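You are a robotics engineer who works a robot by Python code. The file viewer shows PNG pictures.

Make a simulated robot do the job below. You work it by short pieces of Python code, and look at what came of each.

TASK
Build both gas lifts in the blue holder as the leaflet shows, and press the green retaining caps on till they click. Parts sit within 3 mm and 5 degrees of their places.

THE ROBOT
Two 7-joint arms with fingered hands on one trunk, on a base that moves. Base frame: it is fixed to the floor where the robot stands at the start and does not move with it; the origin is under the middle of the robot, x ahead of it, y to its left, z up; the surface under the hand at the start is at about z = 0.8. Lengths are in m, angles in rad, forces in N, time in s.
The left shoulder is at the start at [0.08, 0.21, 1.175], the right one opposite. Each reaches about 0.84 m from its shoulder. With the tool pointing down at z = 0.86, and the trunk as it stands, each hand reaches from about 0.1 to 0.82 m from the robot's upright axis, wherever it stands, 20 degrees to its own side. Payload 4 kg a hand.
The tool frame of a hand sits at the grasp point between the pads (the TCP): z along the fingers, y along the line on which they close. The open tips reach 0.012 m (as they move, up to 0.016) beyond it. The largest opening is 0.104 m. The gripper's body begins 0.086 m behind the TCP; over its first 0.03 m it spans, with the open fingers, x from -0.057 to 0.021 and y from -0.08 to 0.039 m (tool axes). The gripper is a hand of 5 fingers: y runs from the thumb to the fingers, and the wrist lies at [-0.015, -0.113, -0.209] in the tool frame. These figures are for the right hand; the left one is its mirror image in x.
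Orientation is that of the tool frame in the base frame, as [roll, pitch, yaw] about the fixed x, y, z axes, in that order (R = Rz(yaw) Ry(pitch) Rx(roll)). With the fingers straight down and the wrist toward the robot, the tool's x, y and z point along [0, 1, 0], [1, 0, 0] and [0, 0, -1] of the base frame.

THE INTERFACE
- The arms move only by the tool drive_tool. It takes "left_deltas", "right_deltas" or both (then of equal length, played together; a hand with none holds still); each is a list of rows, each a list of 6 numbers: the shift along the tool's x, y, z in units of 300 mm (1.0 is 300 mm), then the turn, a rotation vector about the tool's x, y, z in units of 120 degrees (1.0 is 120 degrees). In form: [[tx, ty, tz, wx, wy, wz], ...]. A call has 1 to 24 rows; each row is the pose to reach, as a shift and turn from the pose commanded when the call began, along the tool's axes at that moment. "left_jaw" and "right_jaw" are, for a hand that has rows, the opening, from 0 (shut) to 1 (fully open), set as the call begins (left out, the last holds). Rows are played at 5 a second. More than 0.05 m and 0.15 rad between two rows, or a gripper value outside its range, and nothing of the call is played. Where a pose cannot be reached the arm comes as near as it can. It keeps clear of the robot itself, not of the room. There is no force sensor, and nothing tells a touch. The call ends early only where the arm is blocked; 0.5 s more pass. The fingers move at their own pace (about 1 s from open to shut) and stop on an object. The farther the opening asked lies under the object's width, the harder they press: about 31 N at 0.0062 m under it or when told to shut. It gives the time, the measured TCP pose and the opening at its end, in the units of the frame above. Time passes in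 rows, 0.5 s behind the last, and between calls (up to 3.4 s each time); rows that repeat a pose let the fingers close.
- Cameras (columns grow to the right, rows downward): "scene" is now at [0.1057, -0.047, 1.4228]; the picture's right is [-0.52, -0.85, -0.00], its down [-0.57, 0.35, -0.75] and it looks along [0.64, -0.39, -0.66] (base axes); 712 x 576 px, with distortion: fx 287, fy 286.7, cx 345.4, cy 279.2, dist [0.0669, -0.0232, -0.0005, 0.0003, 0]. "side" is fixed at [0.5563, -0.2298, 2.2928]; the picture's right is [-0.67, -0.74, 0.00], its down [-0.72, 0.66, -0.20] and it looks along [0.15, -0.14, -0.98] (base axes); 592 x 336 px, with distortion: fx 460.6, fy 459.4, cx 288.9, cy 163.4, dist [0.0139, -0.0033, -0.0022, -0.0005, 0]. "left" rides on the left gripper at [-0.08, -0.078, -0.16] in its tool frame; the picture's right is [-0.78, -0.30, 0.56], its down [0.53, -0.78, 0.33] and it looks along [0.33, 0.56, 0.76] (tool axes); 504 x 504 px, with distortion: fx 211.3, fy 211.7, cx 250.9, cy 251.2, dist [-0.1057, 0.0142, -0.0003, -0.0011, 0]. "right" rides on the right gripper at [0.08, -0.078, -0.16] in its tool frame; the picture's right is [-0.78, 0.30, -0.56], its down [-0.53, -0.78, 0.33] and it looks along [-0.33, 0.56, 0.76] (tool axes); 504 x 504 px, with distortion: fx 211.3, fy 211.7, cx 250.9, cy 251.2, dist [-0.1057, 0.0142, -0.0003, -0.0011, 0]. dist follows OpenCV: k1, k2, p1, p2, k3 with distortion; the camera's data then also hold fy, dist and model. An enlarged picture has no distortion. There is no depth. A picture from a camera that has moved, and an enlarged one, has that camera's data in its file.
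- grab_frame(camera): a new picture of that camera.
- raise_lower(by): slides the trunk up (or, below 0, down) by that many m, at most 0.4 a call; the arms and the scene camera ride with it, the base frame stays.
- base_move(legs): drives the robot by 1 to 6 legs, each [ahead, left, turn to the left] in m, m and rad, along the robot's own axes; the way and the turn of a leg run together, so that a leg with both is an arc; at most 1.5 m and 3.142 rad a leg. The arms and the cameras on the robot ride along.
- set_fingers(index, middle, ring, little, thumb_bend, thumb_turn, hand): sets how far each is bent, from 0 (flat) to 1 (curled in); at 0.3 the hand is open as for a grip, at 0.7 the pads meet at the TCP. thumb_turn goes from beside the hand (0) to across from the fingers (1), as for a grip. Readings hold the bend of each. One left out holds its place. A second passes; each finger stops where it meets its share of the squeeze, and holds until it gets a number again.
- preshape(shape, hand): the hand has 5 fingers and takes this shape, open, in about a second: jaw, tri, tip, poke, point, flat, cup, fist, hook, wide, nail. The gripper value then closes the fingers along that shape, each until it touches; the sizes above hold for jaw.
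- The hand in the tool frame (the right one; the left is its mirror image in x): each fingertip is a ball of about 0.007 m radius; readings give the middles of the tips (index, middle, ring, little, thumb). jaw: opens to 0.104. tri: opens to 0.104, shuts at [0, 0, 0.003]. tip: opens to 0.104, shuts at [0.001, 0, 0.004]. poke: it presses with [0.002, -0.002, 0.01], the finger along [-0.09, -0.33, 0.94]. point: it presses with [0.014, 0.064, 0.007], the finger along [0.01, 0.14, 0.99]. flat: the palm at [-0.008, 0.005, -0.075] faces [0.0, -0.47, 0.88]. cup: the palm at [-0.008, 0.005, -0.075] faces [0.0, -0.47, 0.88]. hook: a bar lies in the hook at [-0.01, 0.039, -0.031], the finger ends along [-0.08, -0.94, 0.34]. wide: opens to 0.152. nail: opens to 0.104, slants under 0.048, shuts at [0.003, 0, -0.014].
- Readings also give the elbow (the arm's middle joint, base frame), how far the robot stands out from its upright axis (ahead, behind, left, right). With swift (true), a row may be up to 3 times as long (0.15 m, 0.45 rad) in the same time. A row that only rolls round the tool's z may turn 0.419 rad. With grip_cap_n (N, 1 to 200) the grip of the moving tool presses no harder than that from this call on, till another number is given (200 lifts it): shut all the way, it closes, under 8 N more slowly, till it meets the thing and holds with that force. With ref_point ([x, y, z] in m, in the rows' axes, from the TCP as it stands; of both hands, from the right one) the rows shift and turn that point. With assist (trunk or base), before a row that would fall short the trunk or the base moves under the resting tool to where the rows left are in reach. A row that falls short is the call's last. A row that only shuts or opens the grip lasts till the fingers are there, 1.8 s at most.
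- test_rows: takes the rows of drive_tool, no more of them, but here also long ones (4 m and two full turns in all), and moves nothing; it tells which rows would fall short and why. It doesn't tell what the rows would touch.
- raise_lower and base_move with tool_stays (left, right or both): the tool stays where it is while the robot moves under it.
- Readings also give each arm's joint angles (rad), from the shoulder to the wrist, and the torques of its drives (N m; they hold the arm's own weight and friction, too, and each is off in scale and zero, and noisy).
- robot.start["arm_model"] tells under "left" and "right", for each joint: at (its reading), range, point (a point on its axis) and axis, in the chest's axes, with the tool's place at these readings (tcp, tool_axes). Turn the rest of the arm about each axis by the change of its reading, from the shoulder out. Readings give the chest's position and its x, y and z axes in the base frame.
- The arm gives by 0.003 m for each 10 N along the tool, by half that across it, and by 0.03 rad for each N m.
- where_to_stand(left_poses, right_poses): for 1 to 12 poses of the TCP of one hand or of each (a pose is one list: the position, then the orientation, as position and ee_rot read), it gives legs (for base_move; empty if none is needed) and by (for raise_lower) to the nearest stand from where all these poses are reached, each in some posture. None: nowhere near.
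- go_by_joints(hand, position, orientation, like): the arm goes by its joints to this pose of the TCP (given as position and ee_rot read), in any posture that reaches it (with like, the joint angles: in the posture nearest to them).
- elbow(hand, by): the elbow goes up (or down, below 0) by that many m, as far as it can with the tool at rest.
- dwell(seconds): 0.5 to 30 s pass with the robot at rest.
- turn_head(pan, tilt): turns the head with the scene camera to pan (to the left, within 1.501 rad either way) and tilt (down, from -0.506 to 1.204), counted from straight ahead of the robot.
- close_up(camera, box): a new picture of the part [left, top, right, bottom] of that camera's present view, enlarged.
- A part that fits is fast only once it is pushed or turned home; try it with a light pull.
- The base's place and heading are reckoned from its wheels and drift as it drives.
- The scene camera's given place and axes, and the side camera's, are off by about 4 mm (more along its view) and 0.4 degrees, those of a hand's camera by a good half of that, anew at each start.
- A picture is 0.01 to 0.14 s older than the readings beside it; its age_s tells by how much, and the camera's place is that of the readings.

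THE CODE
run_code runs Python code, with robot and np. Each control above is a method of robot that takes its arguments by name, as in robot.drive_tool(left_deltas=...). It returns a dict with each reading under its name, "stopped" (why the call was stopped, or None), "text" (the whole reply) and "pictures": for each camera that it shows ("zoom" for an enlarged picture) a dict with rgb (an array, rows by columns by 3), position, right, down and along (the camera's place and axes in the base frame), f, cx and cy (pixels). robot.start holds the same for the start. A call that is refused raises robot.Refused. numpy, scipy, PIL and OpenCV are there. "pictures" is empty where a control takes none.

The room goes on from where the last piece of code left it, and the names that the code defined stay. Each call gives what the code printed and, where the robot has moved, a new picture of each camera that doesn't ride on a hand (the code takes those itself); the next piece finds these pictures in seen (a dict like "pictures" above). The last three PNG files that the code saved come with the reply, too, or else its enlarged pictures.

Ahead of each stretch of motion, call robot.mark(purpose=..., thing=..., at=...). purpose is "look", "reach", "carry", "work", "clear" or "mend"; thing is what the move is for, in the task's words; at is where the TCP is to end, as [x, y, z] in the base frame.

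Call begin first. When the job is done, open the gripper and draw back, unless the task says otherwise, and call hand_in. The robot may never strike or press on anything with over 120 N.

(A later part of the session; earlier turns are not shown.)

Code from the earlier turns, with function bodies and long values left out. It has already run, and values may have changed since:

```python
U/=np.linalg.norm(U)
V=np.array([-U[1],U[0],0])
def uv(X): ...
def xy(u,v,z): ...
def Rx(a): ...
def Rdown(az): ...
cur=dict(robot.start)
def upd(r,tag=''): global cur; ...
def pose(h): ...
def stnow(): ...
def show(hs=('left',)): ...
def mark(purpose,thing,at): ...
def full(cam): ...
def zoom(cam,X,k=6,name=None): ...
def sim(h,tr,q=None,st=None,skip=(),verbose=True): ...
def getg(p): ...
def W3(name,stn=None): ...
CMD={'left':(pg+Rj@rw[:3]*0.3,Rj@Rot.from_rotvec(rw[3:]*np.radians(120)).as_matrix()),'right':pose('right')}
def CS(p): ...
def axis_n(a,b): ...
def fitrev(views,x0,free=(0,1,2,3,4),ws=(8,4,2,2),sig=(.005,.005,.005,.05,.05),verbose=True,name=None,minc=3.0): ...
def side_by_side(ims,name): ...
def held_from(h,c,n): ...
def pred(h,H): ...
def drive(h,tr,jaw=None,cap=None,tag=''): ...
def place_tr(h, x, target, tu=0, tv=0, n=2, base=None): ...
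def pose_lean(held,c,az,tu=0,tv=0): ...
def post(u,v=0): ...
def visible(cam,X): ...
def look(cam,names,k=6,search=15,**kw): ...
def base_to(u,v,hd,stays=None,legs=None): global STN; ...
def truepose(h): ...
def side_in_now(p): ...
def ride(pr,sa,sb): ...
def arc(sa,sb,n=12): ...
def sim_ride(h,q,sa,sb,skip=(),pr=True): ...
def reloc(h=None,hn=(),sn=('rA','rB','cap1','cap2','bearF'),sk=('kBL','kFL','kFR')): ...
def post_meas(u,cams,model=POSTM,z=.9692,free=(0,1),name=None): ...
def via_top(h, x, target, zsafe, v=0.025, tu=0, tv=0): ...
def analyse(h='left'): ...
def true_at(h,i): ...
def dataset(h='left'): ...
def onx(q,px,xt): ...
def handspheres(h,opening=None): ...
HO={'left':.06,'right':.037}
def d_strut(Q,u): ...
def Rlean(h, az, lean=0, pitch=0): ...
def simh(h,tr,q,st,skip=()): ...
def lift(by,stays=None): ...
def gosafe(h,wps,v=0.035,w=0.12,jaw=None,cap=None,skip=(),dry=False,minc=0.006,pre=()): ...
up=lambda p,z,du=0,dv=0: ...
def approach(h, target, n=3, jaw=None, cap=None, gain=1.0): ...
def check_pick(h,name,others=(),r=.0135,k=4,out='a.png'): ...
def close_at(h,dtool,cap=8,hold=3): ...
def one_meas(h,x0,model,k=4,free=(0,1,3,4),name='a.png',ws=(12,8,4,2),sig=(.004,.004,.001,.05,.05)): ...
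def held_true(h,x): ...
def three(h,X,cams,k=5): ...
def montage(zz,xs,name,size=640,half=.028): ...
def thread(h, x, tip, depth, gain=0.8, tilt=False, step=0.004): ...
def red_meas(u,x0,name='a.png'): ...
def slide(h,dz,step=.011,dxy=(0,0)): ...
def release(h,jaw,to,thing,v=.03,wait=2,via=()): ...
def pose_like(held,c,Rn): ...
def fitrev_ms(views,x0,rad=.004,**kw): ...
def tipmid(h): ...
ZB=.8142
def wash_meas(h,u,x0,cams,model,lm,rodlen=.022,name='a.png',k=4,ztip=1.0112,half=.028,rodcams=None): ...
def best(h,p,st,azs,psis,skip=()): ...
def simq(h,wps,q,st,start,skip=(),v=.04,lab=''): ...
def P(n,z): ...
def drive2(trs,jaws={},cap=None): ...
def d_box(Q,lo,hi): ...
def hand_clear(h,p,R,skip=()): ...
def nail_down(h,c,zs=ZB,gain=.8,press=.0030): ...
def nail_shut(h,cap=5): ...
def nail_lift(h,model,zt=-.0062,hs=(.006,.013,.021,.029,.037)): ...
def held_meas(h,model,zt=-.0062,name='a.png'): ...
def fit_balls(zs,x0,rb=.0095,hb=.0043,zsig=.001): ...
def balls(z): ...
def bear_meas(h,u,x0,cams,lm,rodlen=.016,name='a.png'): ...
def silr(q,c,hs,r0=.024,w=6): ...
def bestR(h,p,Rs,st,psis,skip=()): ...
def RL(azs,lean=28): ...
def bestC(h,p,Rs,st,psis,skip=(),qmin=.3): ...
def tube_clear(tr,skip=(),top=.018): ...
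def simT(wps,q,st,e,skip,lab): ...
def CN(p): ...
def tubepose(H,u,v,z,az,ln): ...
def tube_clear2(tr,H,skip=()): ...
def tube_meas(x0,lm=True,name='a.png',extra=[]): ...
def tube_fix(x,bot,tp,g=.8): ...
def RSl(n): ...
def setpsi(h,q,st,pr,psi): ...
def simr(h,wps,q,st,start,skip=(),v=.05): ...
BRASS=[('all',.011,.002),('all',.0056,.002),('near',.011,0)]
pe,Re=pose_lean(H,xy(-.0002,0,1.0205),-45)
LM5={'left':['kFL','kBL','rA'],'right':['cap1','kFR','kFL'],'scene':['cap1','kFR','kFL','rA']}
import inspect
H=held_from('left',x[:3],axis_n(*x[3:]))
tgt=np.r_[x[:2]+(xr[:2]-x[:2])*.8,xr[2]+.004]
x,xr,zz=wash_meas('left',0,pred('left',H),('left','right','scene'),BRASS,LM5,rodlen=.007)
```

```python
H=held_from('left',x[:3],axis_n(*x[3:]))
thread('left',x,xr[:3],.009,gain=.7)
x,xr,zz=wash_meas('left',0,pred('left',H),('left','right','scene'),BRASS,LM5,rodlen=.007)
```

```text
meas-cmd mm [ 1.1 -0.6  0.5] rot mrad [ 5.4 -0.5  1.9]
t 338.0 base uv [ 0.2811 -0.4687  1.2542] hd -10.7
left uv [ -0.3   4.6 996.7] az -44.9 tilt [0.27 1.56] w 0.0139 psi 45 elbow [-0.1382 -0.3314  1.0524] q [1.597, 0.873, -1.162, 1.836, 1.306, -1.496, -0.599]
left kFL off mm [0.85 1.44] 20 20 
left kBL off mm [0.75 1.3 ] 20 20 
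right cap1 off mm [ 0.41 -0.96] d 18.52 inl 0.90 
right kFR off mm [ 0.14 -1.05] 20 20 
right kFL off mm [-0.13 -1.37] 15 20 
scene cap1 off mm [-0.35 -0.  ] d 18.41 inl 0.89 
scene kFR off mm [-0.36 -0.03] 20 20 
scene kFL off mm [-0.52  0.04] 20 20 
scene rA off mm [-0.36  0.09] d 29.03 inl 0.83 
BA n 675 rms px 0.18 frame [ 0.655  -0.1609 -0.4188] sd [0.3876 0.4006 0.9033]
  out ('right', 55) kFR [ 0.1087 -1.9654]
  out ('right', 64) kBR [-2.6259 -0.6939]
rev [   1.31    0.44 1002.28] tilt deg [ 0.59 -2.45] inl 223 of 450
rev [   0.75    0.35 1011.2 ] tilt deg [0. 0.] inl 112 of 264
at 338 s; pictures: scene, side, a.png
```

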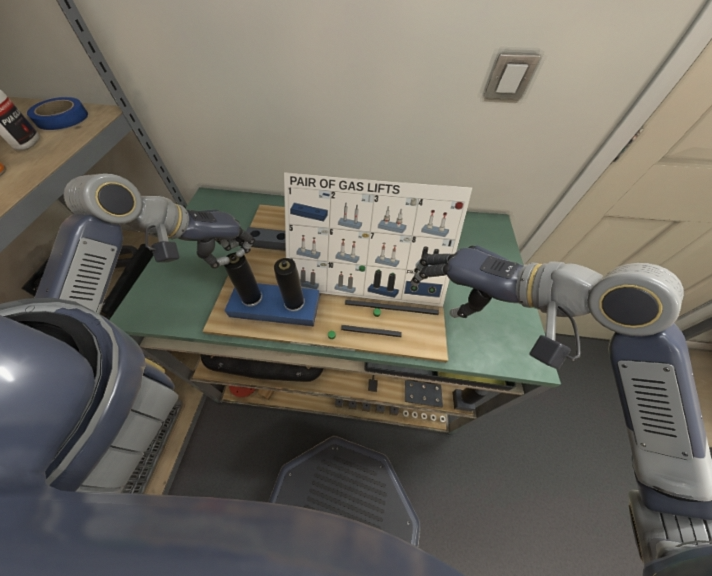

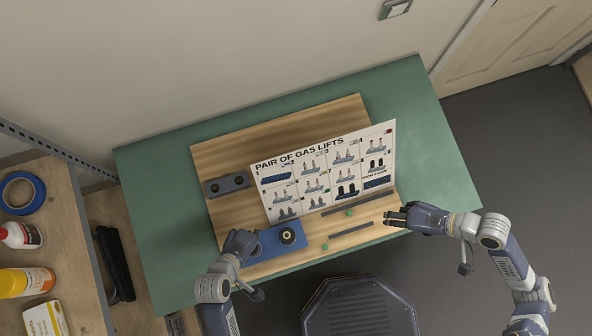

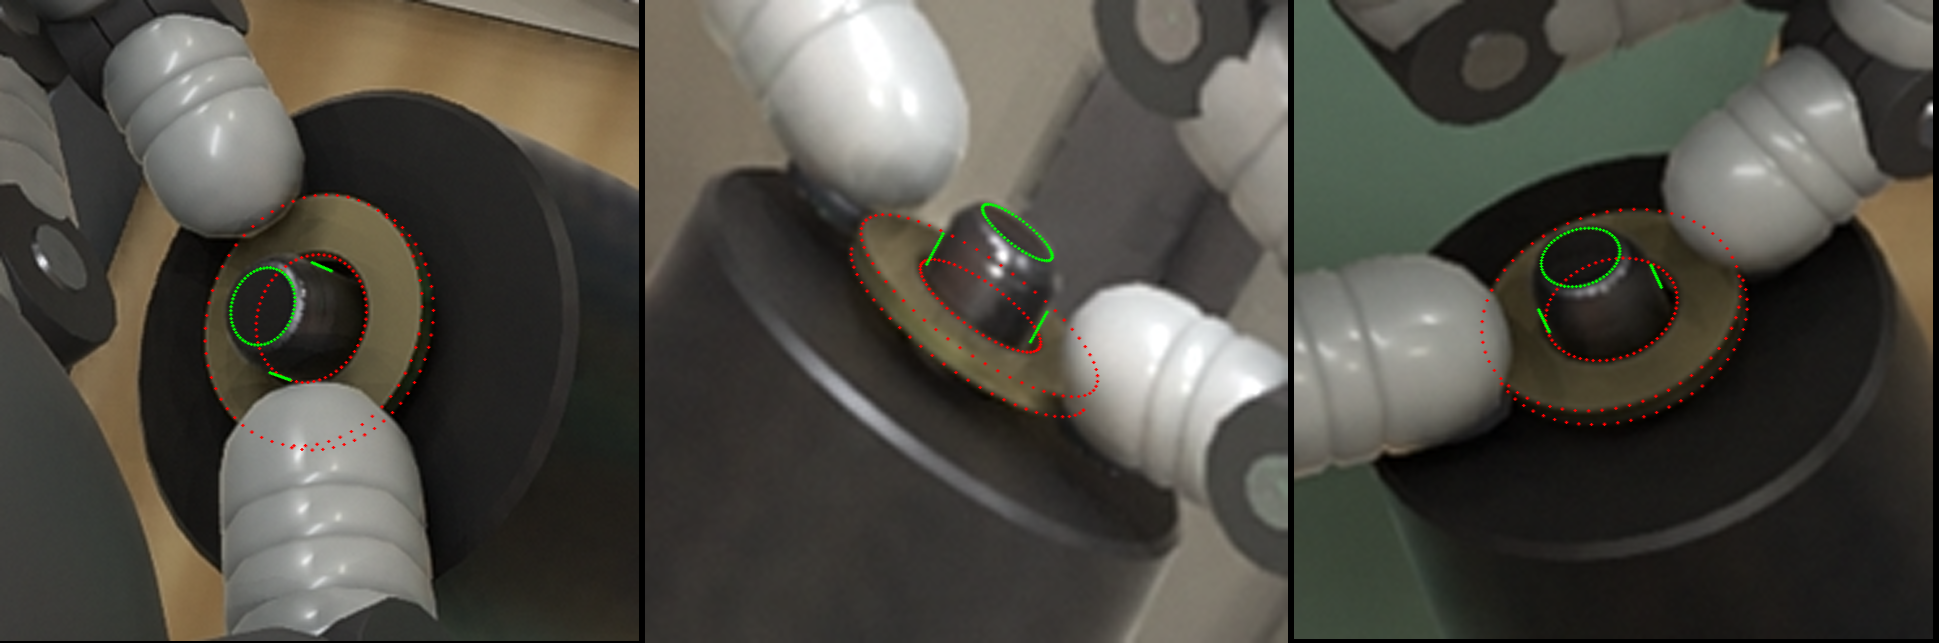

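```python
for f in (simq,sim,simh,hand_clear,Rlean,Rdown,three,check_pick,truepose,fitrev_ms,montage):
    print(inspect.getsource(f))
def campix(h,p,R,X):
    s=1 if h=='right' else -1
    c=np.array([.08*s,-.078,-.16]);r=np.array([-.78,.30*s,-.56*s]);d=np.array([-.53*s,-.78,.33]);a=np.array([-.33*s,.56,.76])
    q=R.T@(X-p)-c;return np.round([251+211*(q@r)/(q@a),251+211*(q@d)/(q@a),np.linalg.norm(q)*1000])
p0,R0=CMD['left']
for (u,v,z,az,pit) in [(-.14,.03,1.02,-45,0),(-.12,.02,1.04,-45,0),(-.12,-.0,1.04,-45,10),(-.12,.02,1.04,-55,15),(-.11,.0,1.05,-45,20)]:
    R=Rlean('left',az,0,pit);p=xy(u,v,z)
    print((u,v,z,az,pit),[campix('left',p,R,X) for X in (p,xy(0,0,1.011),xy(.11,0,1.011))], 'cam',np.round(uv(p+R@[-.08,-.078,-.16]),3))
    simq('left',[(up(p0,.022),R0),(p,R)],cur['left_joint angles'],stnow(),CMD['left'],('A',),'')
```

```text
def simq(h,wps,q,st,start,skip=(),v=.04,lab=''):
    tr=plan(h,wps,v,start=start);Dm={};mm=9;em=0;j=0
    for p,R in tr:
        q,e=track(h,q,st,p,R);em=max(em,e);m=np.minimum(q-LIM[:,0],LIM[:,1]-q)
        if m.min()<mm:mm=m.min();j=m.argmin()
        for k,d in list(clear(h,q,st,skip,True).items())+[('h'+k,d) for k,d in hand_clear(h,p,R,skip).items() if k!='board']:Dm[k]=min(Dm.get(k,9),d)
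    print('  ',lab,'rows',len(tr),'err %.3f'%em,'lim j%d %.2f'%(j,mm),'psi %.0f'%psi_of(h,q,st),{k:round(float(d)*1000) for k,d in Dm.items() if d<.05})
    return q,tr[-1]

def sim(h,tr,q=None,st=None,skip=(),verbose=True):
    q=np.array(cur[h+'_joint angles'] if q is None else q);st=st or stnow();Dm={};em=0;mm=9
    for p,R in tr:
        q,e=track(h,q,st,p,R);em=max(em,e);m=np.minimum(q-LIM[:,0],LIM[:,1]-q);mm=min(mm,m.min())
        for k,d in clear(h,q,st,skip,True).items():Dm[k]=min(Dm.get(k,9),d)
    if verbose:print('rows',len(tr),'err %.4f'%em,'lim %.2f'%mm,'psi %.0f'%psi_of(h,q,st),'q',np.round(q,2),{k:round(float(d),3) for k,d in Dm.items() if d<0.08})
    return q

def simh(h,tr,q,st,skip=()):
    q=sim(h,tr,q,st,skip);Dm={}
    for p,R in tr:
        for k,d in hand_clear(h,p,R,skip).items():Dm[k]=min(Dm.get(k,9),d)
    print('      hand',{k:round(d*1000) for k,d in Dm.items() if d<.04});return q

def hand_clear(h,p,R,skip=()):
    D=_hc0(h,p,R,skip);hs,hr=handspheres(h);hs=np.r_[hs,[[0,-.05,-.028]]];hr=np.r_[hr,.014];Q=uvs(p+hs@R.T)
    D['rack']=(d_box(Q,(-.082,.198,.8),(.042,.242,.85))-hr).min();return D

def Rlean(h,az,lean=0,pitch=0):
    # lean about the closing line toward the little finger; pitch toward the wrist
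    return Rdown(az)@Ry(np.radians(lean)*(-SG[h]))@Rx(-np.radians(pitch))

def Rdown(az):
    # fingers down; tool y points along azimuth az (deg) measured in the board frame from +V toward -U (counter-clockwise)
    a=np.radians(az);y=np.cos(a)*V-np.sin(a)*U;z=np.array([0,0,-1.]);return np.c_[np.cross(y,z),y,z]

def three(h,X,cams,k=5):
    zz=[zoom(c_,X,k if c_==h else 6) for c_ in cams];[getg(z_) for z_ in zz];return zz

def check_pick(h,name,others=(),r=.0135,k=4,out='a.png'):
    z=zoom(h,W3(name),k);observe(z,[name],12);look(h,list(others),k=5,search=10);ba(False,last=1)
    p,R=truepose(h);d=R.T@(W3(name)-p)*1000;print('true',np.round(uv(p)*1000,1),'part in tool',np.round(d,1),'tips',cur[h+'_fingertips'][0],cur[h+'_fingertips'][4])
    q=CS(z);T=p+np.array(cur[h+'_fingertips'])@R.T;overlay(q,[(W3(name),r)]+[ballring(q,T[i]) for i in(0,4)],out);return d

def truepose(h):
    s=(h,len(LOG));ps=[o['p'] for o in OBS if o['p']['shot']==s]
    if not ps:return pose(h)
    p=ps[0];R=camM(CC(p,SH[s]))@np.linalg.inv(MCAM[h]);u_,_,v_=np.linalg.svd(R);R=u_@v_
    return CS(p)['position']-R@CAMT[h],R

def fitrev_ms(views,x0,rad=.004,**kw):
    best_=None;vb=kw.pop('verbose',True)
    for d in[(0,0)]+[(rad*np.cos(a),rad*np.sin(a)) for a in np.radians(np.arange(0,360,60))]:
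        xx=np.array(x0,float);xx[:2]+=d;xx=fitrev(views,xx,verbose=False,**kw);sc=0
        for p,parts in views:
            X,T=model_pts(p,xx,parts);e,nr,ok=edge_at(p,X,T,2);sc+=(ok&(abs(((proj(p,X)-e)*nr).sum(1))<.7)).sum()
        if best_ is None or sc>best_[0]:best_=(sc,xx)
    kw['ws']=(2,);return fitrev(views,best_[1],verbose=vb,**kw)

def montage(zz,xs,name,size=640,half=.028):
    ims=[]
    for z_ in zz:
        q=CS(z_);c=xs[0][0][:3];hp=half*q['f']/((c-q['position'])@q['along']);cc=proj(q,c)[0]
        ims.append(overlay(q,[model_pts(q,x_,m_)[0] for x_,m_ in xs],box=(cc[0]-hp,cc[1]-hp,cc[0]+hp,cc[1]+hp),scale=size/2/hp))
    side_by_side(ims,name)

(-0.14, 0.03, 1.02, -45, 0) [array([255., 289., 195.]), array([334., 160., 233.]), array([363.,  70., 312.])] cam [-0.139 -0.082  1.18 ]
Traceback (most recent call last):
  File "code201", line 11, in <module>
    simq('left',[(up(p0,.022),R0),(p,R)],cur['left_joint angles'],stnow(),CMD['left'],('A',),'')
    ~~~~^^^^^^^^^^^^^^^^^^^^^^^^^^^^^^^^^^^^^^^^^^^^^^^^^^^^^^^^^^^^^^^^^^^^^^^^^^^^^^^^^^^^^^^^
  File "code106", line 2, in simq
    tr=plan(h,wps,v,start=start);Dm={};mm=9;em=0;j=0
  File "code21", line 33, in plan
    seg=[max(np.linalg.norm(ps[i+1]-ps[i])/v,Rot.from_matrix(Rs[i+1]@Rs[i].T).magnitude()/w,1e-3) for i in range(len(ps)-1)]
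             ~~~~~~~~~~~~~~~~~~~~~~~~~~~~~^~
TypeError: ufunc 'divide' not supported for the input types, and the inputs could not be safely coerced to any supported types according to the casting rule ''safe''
at 338 s; pictures: none, as the robot has not moved
```

```python
for (u,v,z,az,pit) in [(-.14,.03,1.02,-45,0),(-.12,.02,1.04,-45,0),(-.12,-.0,1.04,-45,10),(-.12,.02,1.04,-55,15),(-.11,.0,1.05,-45,20),(-.13,.02,1.03,-55,20),(-.13,.03,1.03,-50,-20)]:
    R=Rlean('left',az,0,pit);p=xy(u,v,z)
    print((u,v,z,az,pit),[campix('left',p,R,X) for X in (p,xy(0,0,1.011),xy(.11,0,1.011))], 'cam',np.round(uv(p+R@[-.08,-.078,-.16]),3))
    simq('left',[(up(p0,.022),R0),(p,R)],np.array(cur['left_joint angles']),stnow(),CMD['left'],skip=('A',))
full('left')
```

```text
(-0.14, 0.03, 1.02, -45, 0) [array([255., 289., 195.]), array([334., 160., 233.]), array([363.,  70., 312.])] cam [-0.139 -0.082  1.18 ]
    rows 6 err 0.000 lim j0 0.30 psi 49 {}
(-0.12, 0.02, 1.04, -45, 0) [array([255., 289., 195.]), array([324., 190., 241.]), array([351., 105., 310.])] cam [-0.119 -0.092  1.2  ]
    rows 6 err 0.000 lim j0 0.31 psi 48 {}
(-0.12, -0.0, 1.04, -45, 10) [array([255., 289., 195.]), array([313., 200., 257.]), array([342., 130., 329.])] cam [-0.137 -0.131  1.184]
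    rows 6 err 0.000 lim j0 0.20 psi 43 {}
(-0.12, 0.02, 1.04, -55, 15) [array([255., 289., 195.]), array([316., 205., 261.]), array([332., 144., 343.])] cam [-0.17  -0.112  1.174]
    rows 6 err 0.000 lim j0 0.28 psi 43 {}
(-0.11, 0.0, 1.05, -45, 20) [array([255., 289., 195.]), array([321., 223., 262.]), array([352., 160., 336.])] cam [-0.144 -0.147  1.174]
    rows 6 err 0.000 lim j0 0.16 psi 38 {}
(-0.13, 0.02, 1.03, -55, 20) [array([255., 289., 195.]), array([318., 198., 265.]), array([336., 143., 352.])] cam [-0.189 -0.119  1.154]
    rows 6 err 0.000 lim j0 0.25 psi 42 {'shelf': 36}
(-0.13, 0.03, 1.03, -50, -20) [array([255., 289., 195.]), array([313., 155., 221.]), array([329.,  36., 285.])] cam [-0.093 -0.043  1.207]
    rows 6 err 0.000 lim j5 0.29 psi 60 {}
at 338 s; pictures: none, as the robot has not moved
```

```python
release('left',.033/.104,(xy(-.15,.03,1.03),Rlean('left',-48,0,4)),'second brass washer',via=[(up(p0,.022),R0)])
xA,xrA,zz=wash_meas('left',0,np.r_[xy(0,0,.999),0,0],('left','right','scene'),BRASS,LM5,rodlen=.007,k=6)
```

```text
rows 10 err 0.0000 lim 0.29 psi 48 q [ 1.53  1.12 -0.96  1.26  1.56 -1.62 -1.06] {'shelf': 0.065, 'B': 0.053, 'A': -0.009}
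  meas-cmd mm [-0.2 -1.3 -0.1] rot mrad [ 1.5 -0.6 -1.3]
t 341.3 base uv [ 0.281  -0.4687  1.2537] hd -10.7
left uv [-150.2   28.7 1029.9] az -48.1 tilt [2.88 2.67] w 0.0325 psi 47 elbow [-0.1718 -0.3105  1.1097] q [1.546, 1.103, -0.948, 1.286, 1.557, -1.632, -1.051]
left kFL off mm [-0.56  0.14] 20 20 
left kBL off mm [-0.47  0.18] 20 20 
right cap1 off mm [ 0.29 -0.94] d 18.54 inl 0.89 
right kFR off mm [ 0.01 -1.01] 20 20 
right kFL off mm [-0.3  -1.32] 15 20 
scene cap1 off mm [-0.31  0.04] d 18.39 inl 0.91 
scene kFR off mm [-0.41 -0.  ] 20 20 
scene kFL off mm [-0.56  0.09] 20 20 
scene rA off mm [-0.44  0.13] d 29.11 inl 1.00 
BA n 684 rms px 0.18 frame [ 0.655  -0.1608 -0.4187] sd [0.3704 0.3792 0.8849]
  out ('right', 55) kFR [ 0.1148 -1.9616]
  out ('right', 64) kBR [-2.6397 -0.6928]
rev [ -0.26  -0.02 998.5 ] tilt deg [-0.43 -0.1 ] inl 220 of 450
rev [  -0.2    -0.44 1011.2 ] tilt deg [0. 0.] inl 128 of 264
at 341 s; pictures: scene, side, a.png
```

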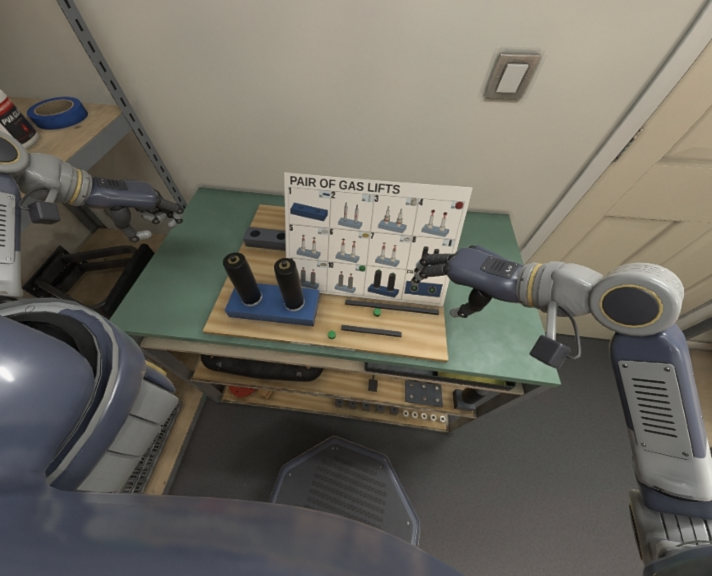

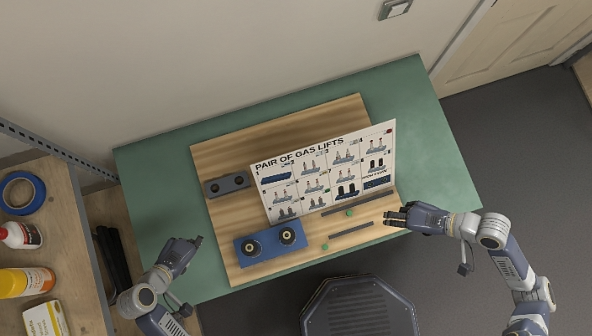

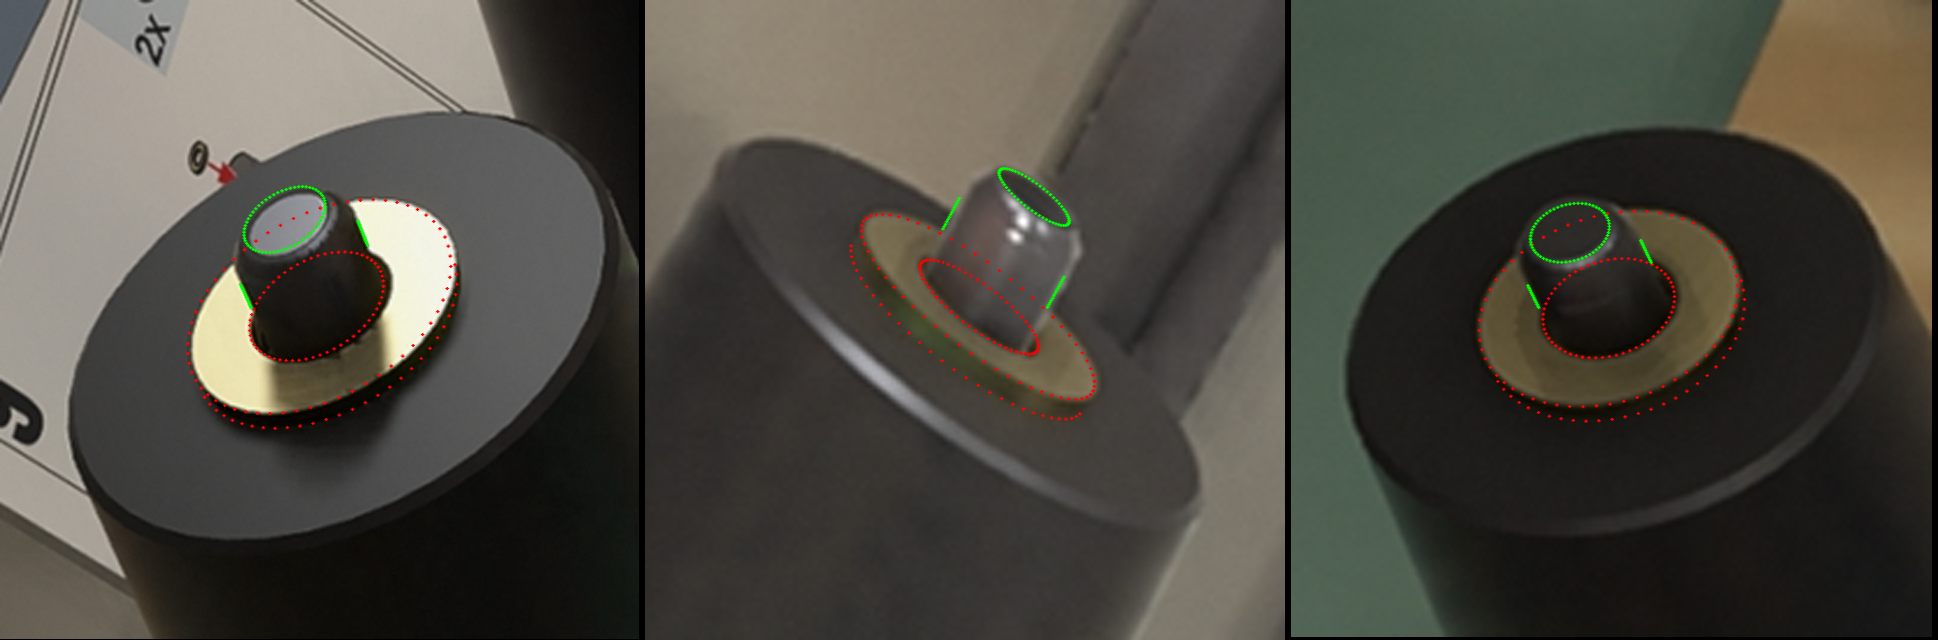

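```python
z1=zoom('scene',xy(.23,.075,.86),5,'a.png');z2=zoom('scene',xy(.38,.075,.86),5,'b.png')
zz=[zoom('right',W3('cap2'),6),zoom('scene',W3('cap2'),6),zoom('right',W3('cap1'),6)]
print(W3('cap1'),W3('cap2'),uv(W3('cap1')),uv(W3('cap2')))
side_by_side([z['rgb'] for z in zz],'c.png')
```

```text
[ 0.5094 -0.3305  0.8261] [ 0.5357 -0.46    0.8261] [ 0.2142 -0.064   0.8261] [0.3218 0.0127 0.8261]
at 341 s; pictures: a.png, b.png, c.png
```

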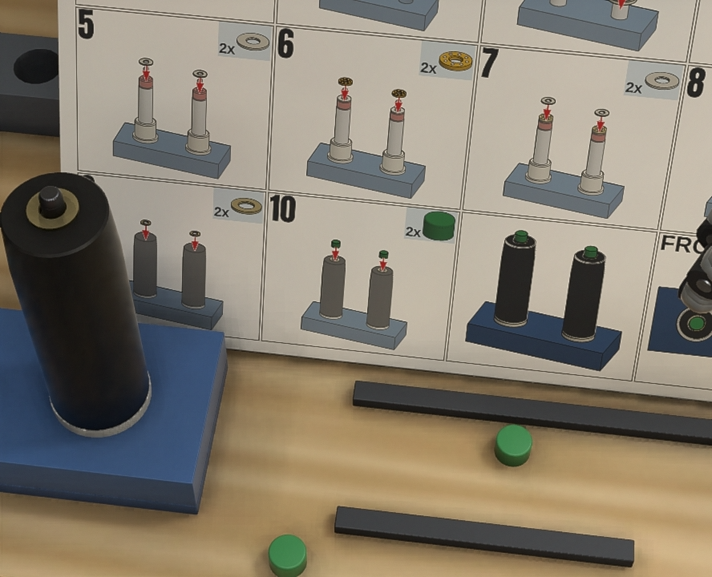

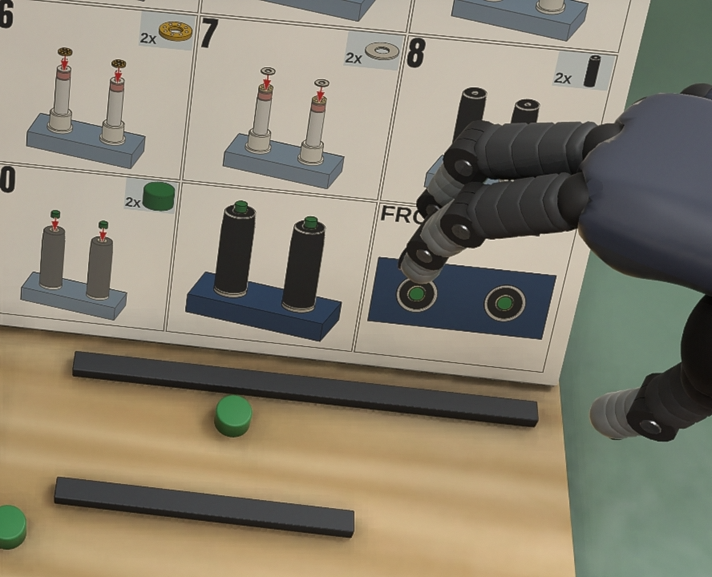

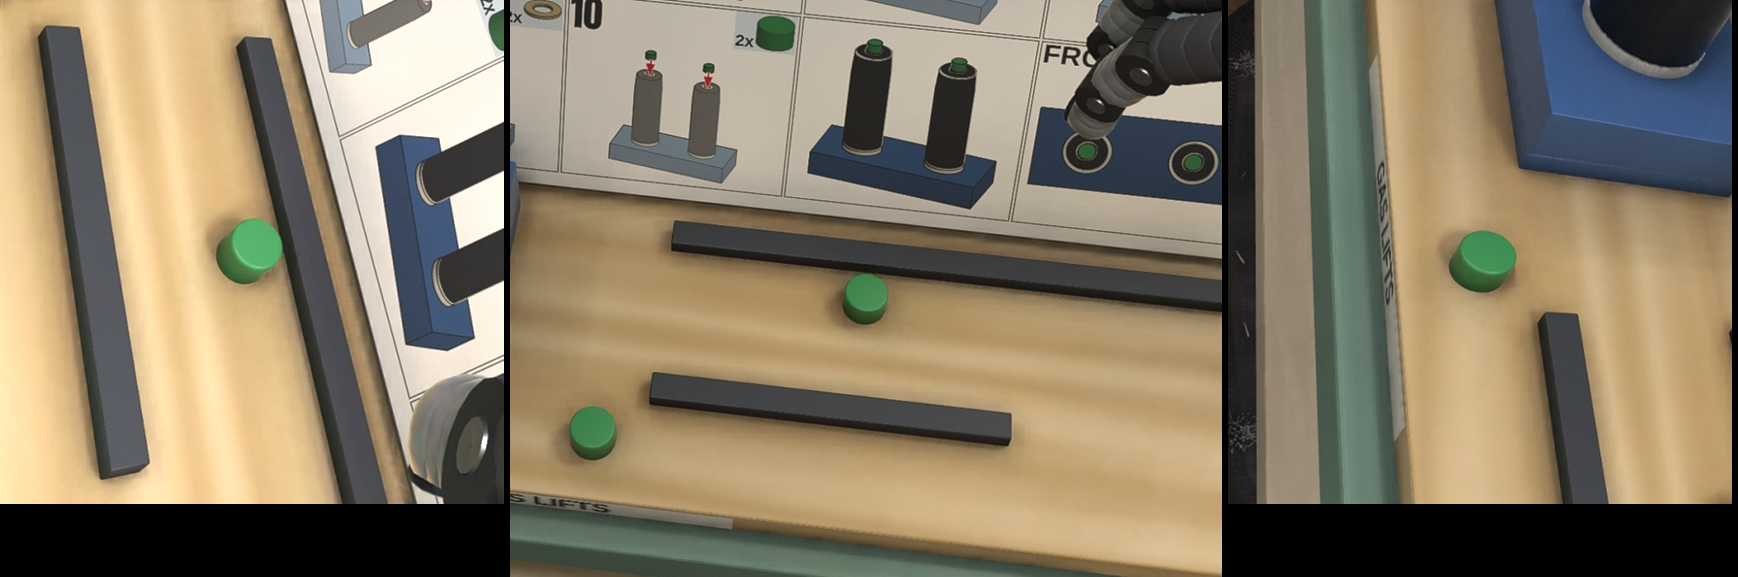

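```python
CAP=[('sil',.009,.001,.0105,10),('near',.009,0),('far',.009,.0112)]
for n in ('cap1','cap2'):
    zz=[zoom('right',W3(n),6),zoom('scene',W3(n),6)];[getg(z) for z in zz]
    xc=fitrev([(CS(z),CAP) for z in zz],np.r_[W3(n)[:2],ZB,0,0],free=(0,1),ws=(6,4,2))
    montage(zz,[(xc,CAP)],n+'.png',half=.018)
c2=W3('cap2')
mark('reach','first green retaining cap',np.r_[c2[:2],.826])
upd(robot.preshape(shape='tip',hand='right'))
print(cur['right_fingertips']);show(('right',))
R2=Rlean('right',88,-12)
tr=gosafe('right',[(P('cap2',.93)-.035*V+.012*U,Rlean('right',82,-10)),(P('cap2',.853)-.006*V,R2)],dry=True)
```

```text
rev [214.5  -63.91 814.2 ] tilt deg [0. 0.] inl 76 of 160
rev [321.71  12.44 814.2 ] tilt deg [0. 0.] inl 56 of 160
[[0.0014, 0.0539, 0.0043], [-0.0096, -0.0037, -0.0423], [-0.0252, -0.0074, -0.0544], [-0.0358, -0.0083, -0.0625], [-0.0002, -0.0603, 0.0006]]
t 342.2 base uv [ 0.281  -0.4687  1.2537] hd -10.7
right uv [ 406.8  -68.8 1053.8] az 57.1 tilt [-16.53  10.38] w 0.0945 psi 37 elbow [ 0.6811 -0.3586  1.0233] q [0.93, 0.717, -1.115, 2.032, 1.295, -1.316, -0.449]
rows 10 err 0.0000 lim 0.58 psi 52 q [ 0.35  0.82 -1.31  1.31  1.21 -1.03 -1.06] {'leaf': 0.041}
      hand {}
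at 342 s; pictures: scene, side, cap1.png, cap2.png
```

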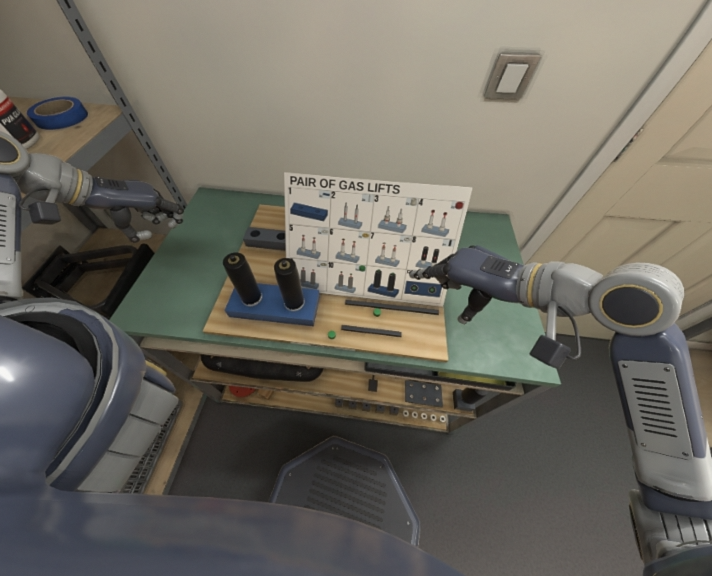

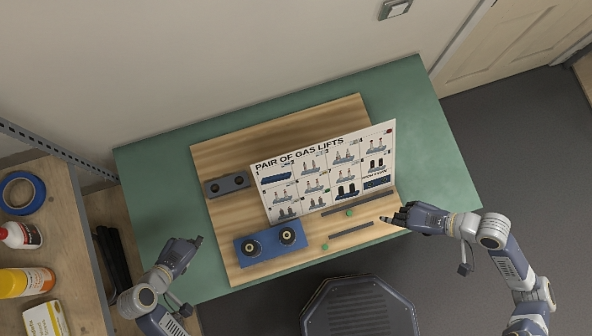

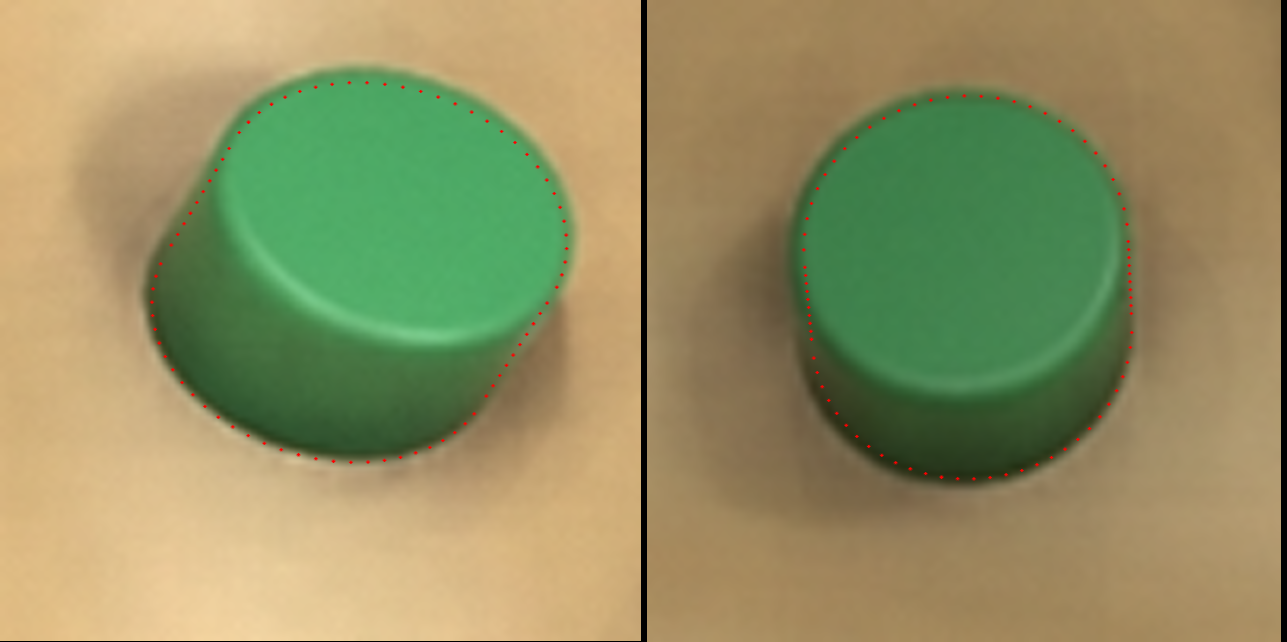

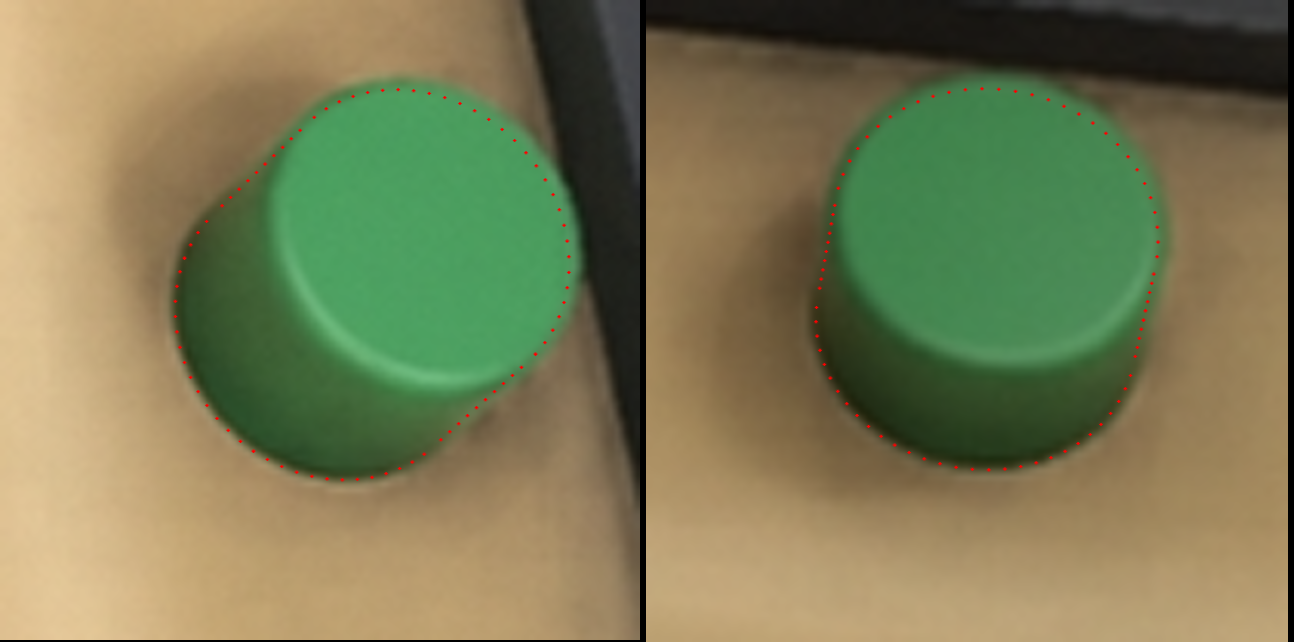

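```python
CAP=[('sil',.0095,.001,.0105,10),('near',.0093,0.0002),('far',.0093,.0117)]
XC={}
for n in ('cap1','cap2'):
    zz=[zoom('right',W3(n),6),zoom('scene',W3(n),6)];[getg(z) for z in zz]
    XC[n]=fitrev([(CS(z),CAP) for z in zz],np.r_[W3(n)[:2],ZB,0,0],free=(0,1),ws=(6,4,2))
HO['right']=.034
gosafe('right',[(P('cap2',.93)-.035*V+.012*U,Rlean('right',82,-10)),(P('cap2',.848)-.004*V,R2)],jaw=.034/.104)
print(cur['right_fingertips'])
d=check_pick('right','cap2',['cap1','kFR'],r=.0093,k=3)
zoom('scene',W3('cap2'),6,'b.png');
```

```text
rev [214.41 -64.72 814.2 ] tilt deg [0. 0.] inl 94 of 160
rev [321.8   11.98 814.2 ] tilt deg [0. 0.] inl 93 of 160
rows 10 err 0.0000 lim 0.58 psi 52 q [ 0.34  0.82 -1.31  1.29  1.21 -1.02 -1.07] {'leaf': 0.037}
      hand {'leaf': 37}
  meas-cmd mm [ 2.1 -1.8 -0.5] rot mrad [-3.8  4.6 -3.2]
t 347.7 base uv [ 0.281  -0.4687  1.253 ] hd -10.7
right uv [324.    6.8 847.5] az 87.8 tilt [ 0.75 11.76] w 0.0335 psi 50 elbow [ 0.6286 -0.2562  1.0419] q [0.374, 0.794, -1.304, 1.323, 1.185, -1.047, -1.066]
[[0.0004, 0.0237, 0.004], [-0.0091, -0.0048, -0.0464], [-0.0252, -0.0074, -0.0544], [-0.0358, -0.0083, -0.0625], [0.0004, -0.0249, 0.0034]]
right cap2 off mm [-1.37  0.29] d 18.57 inl 0.91 
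right cap1 off mm [-1.45  0.05] d 18.57 inl 0.84 
right kFR off mm [-1.93  0.16] 20 20 
BA n 687 rms px 0.18 frame [ 0.655  -0.1607 -0.4186] sd [0.3628 0.3694 0.8831]
('right', 154) true-given (tool axes) [-0.9  1.9  0.5] true cam in read tool [  79.6  -76.4 -160.2] rot [-0.4 -0.3  0.2]
  out ('right', 55) kFR [ 0.1165 -1.9678]
  out ('right', 64) kBR [-2.6418 -0.6863]
true [324.    7.  848.7] part in tool [-0.8  2.5 23.3] tips [0.0004, 0.0237, 0.004] [0.0004, -0.0249, 0.0034]
at 348 s; pictures: scene, side, a.png, b.png
```

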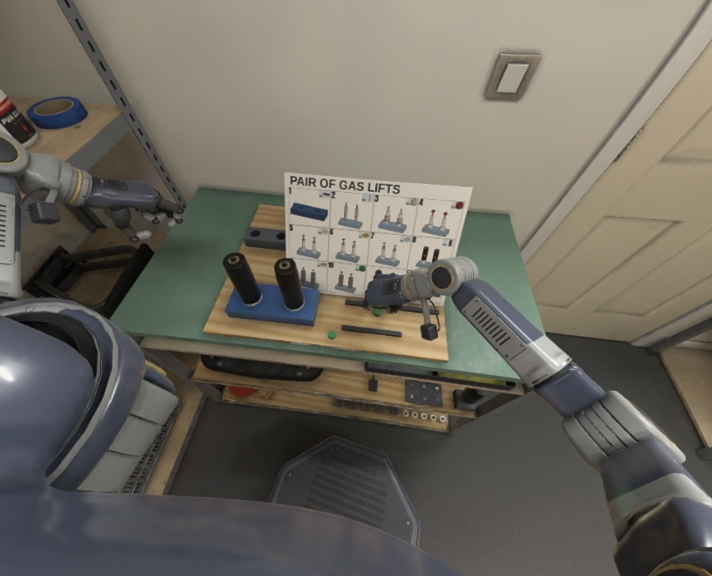

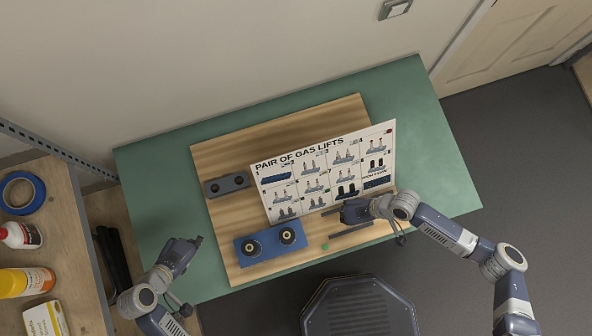

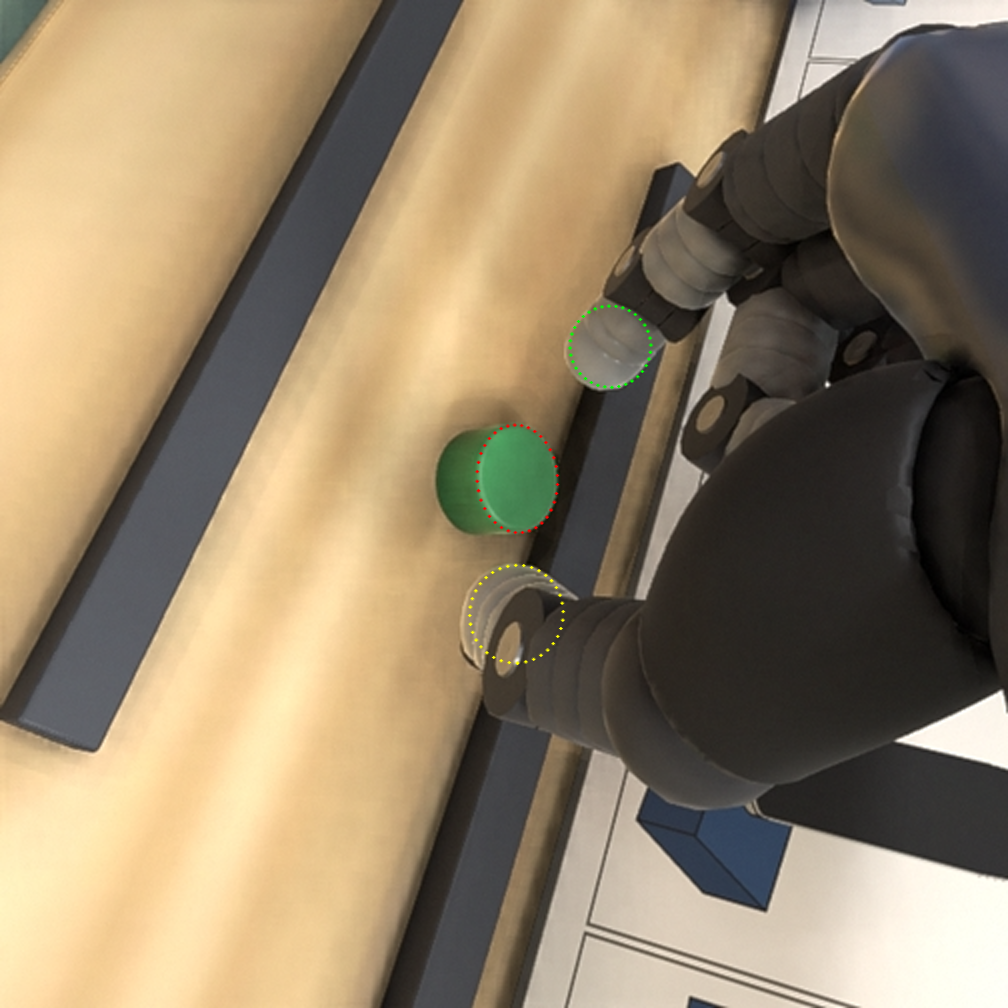

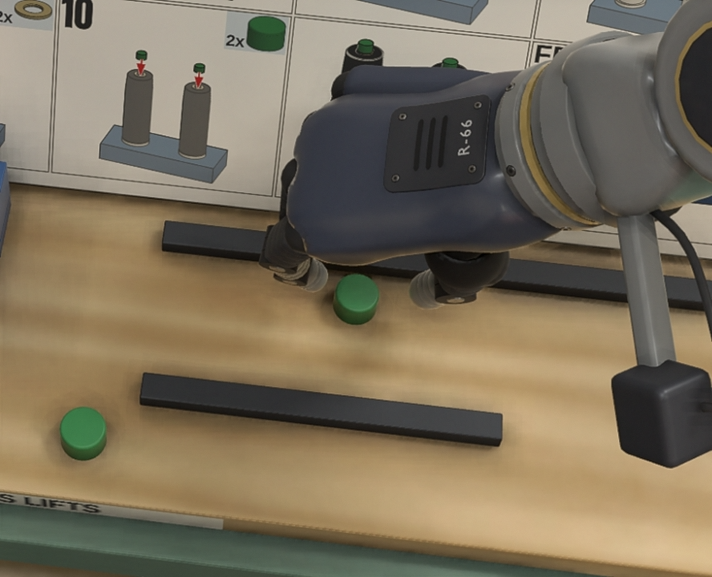

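```python
mid=np.array([.0004,-.0004,.0037])
tg=np.r_[W3('cap2')[:2],ZB+.0092]-truepose('right')[1]@mid;print(uv(tg))
approach('right',tg,n=3,gain=.85)
d=check_pick('right','cap2',['cap1','kFR'],r=.0093,k=4)
p,R=truepose('right');print('mid',np.round(uv(p+R@mid)*1000,1),'cap',np.round(uv(W3('cap2'))*1000,1))
zoom('scene',W3('cap2'),6,'b.png');
```

```text
[0.3214 0.0123 0.8271]
  shift [ -2.6   5.3 -21.6]
  meas-cmd mm [ 2.3 -0.7  1.1] rot mrad [-2.1  3.7 -1.8]
t 349.1 base uv [ 0.2811 -0.4687  1.2532] hd -10.7
right uv [322.   12.5 827.5] az 87.9 tilt [ 0.63 11.76] w 0.0335 psi 51 elbow [ 0.6239 -0.2544  1.0369] q [0.344, 0.785, -1.314, 1.25, 1.206, -0.993, -1.112]
right cap2 off mm [-1.02  1.54] d 18.56 inl 0.76 
right cap1 off mm [-1.47  1.17] d 18.67 inl 0.80 
right kFR off mm [-2.44  1.46] 20 20 
BA n 690 rms px 0.18 frame [ 0.655  -0.1607 -0.4186] sd [0.3565 0.3613 0.8816]
('right', 155) true-given (tool axes) [0.1 2.3 0.6] true cam in read tool [  80.7  -74.9 -160.2] rot [-0.2 -0.7 -0.1]
  out ('right', 55) kFR [ 0.1134 -1.9775]
  out ('right', 64) kBR [-2.6514 -0.6779]
true [320.7  11.9 828.6] part in tool [-0.3 -1.1  2.6] tips [0.0004, 0.0237, 0.004] [0.0004, -0.0249, 0.0034]
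mid [321.1  12.2 824.9] cap [321.8  12.7 826.1]
at 349 s; pictures: scene, side, a.png, b.png
```

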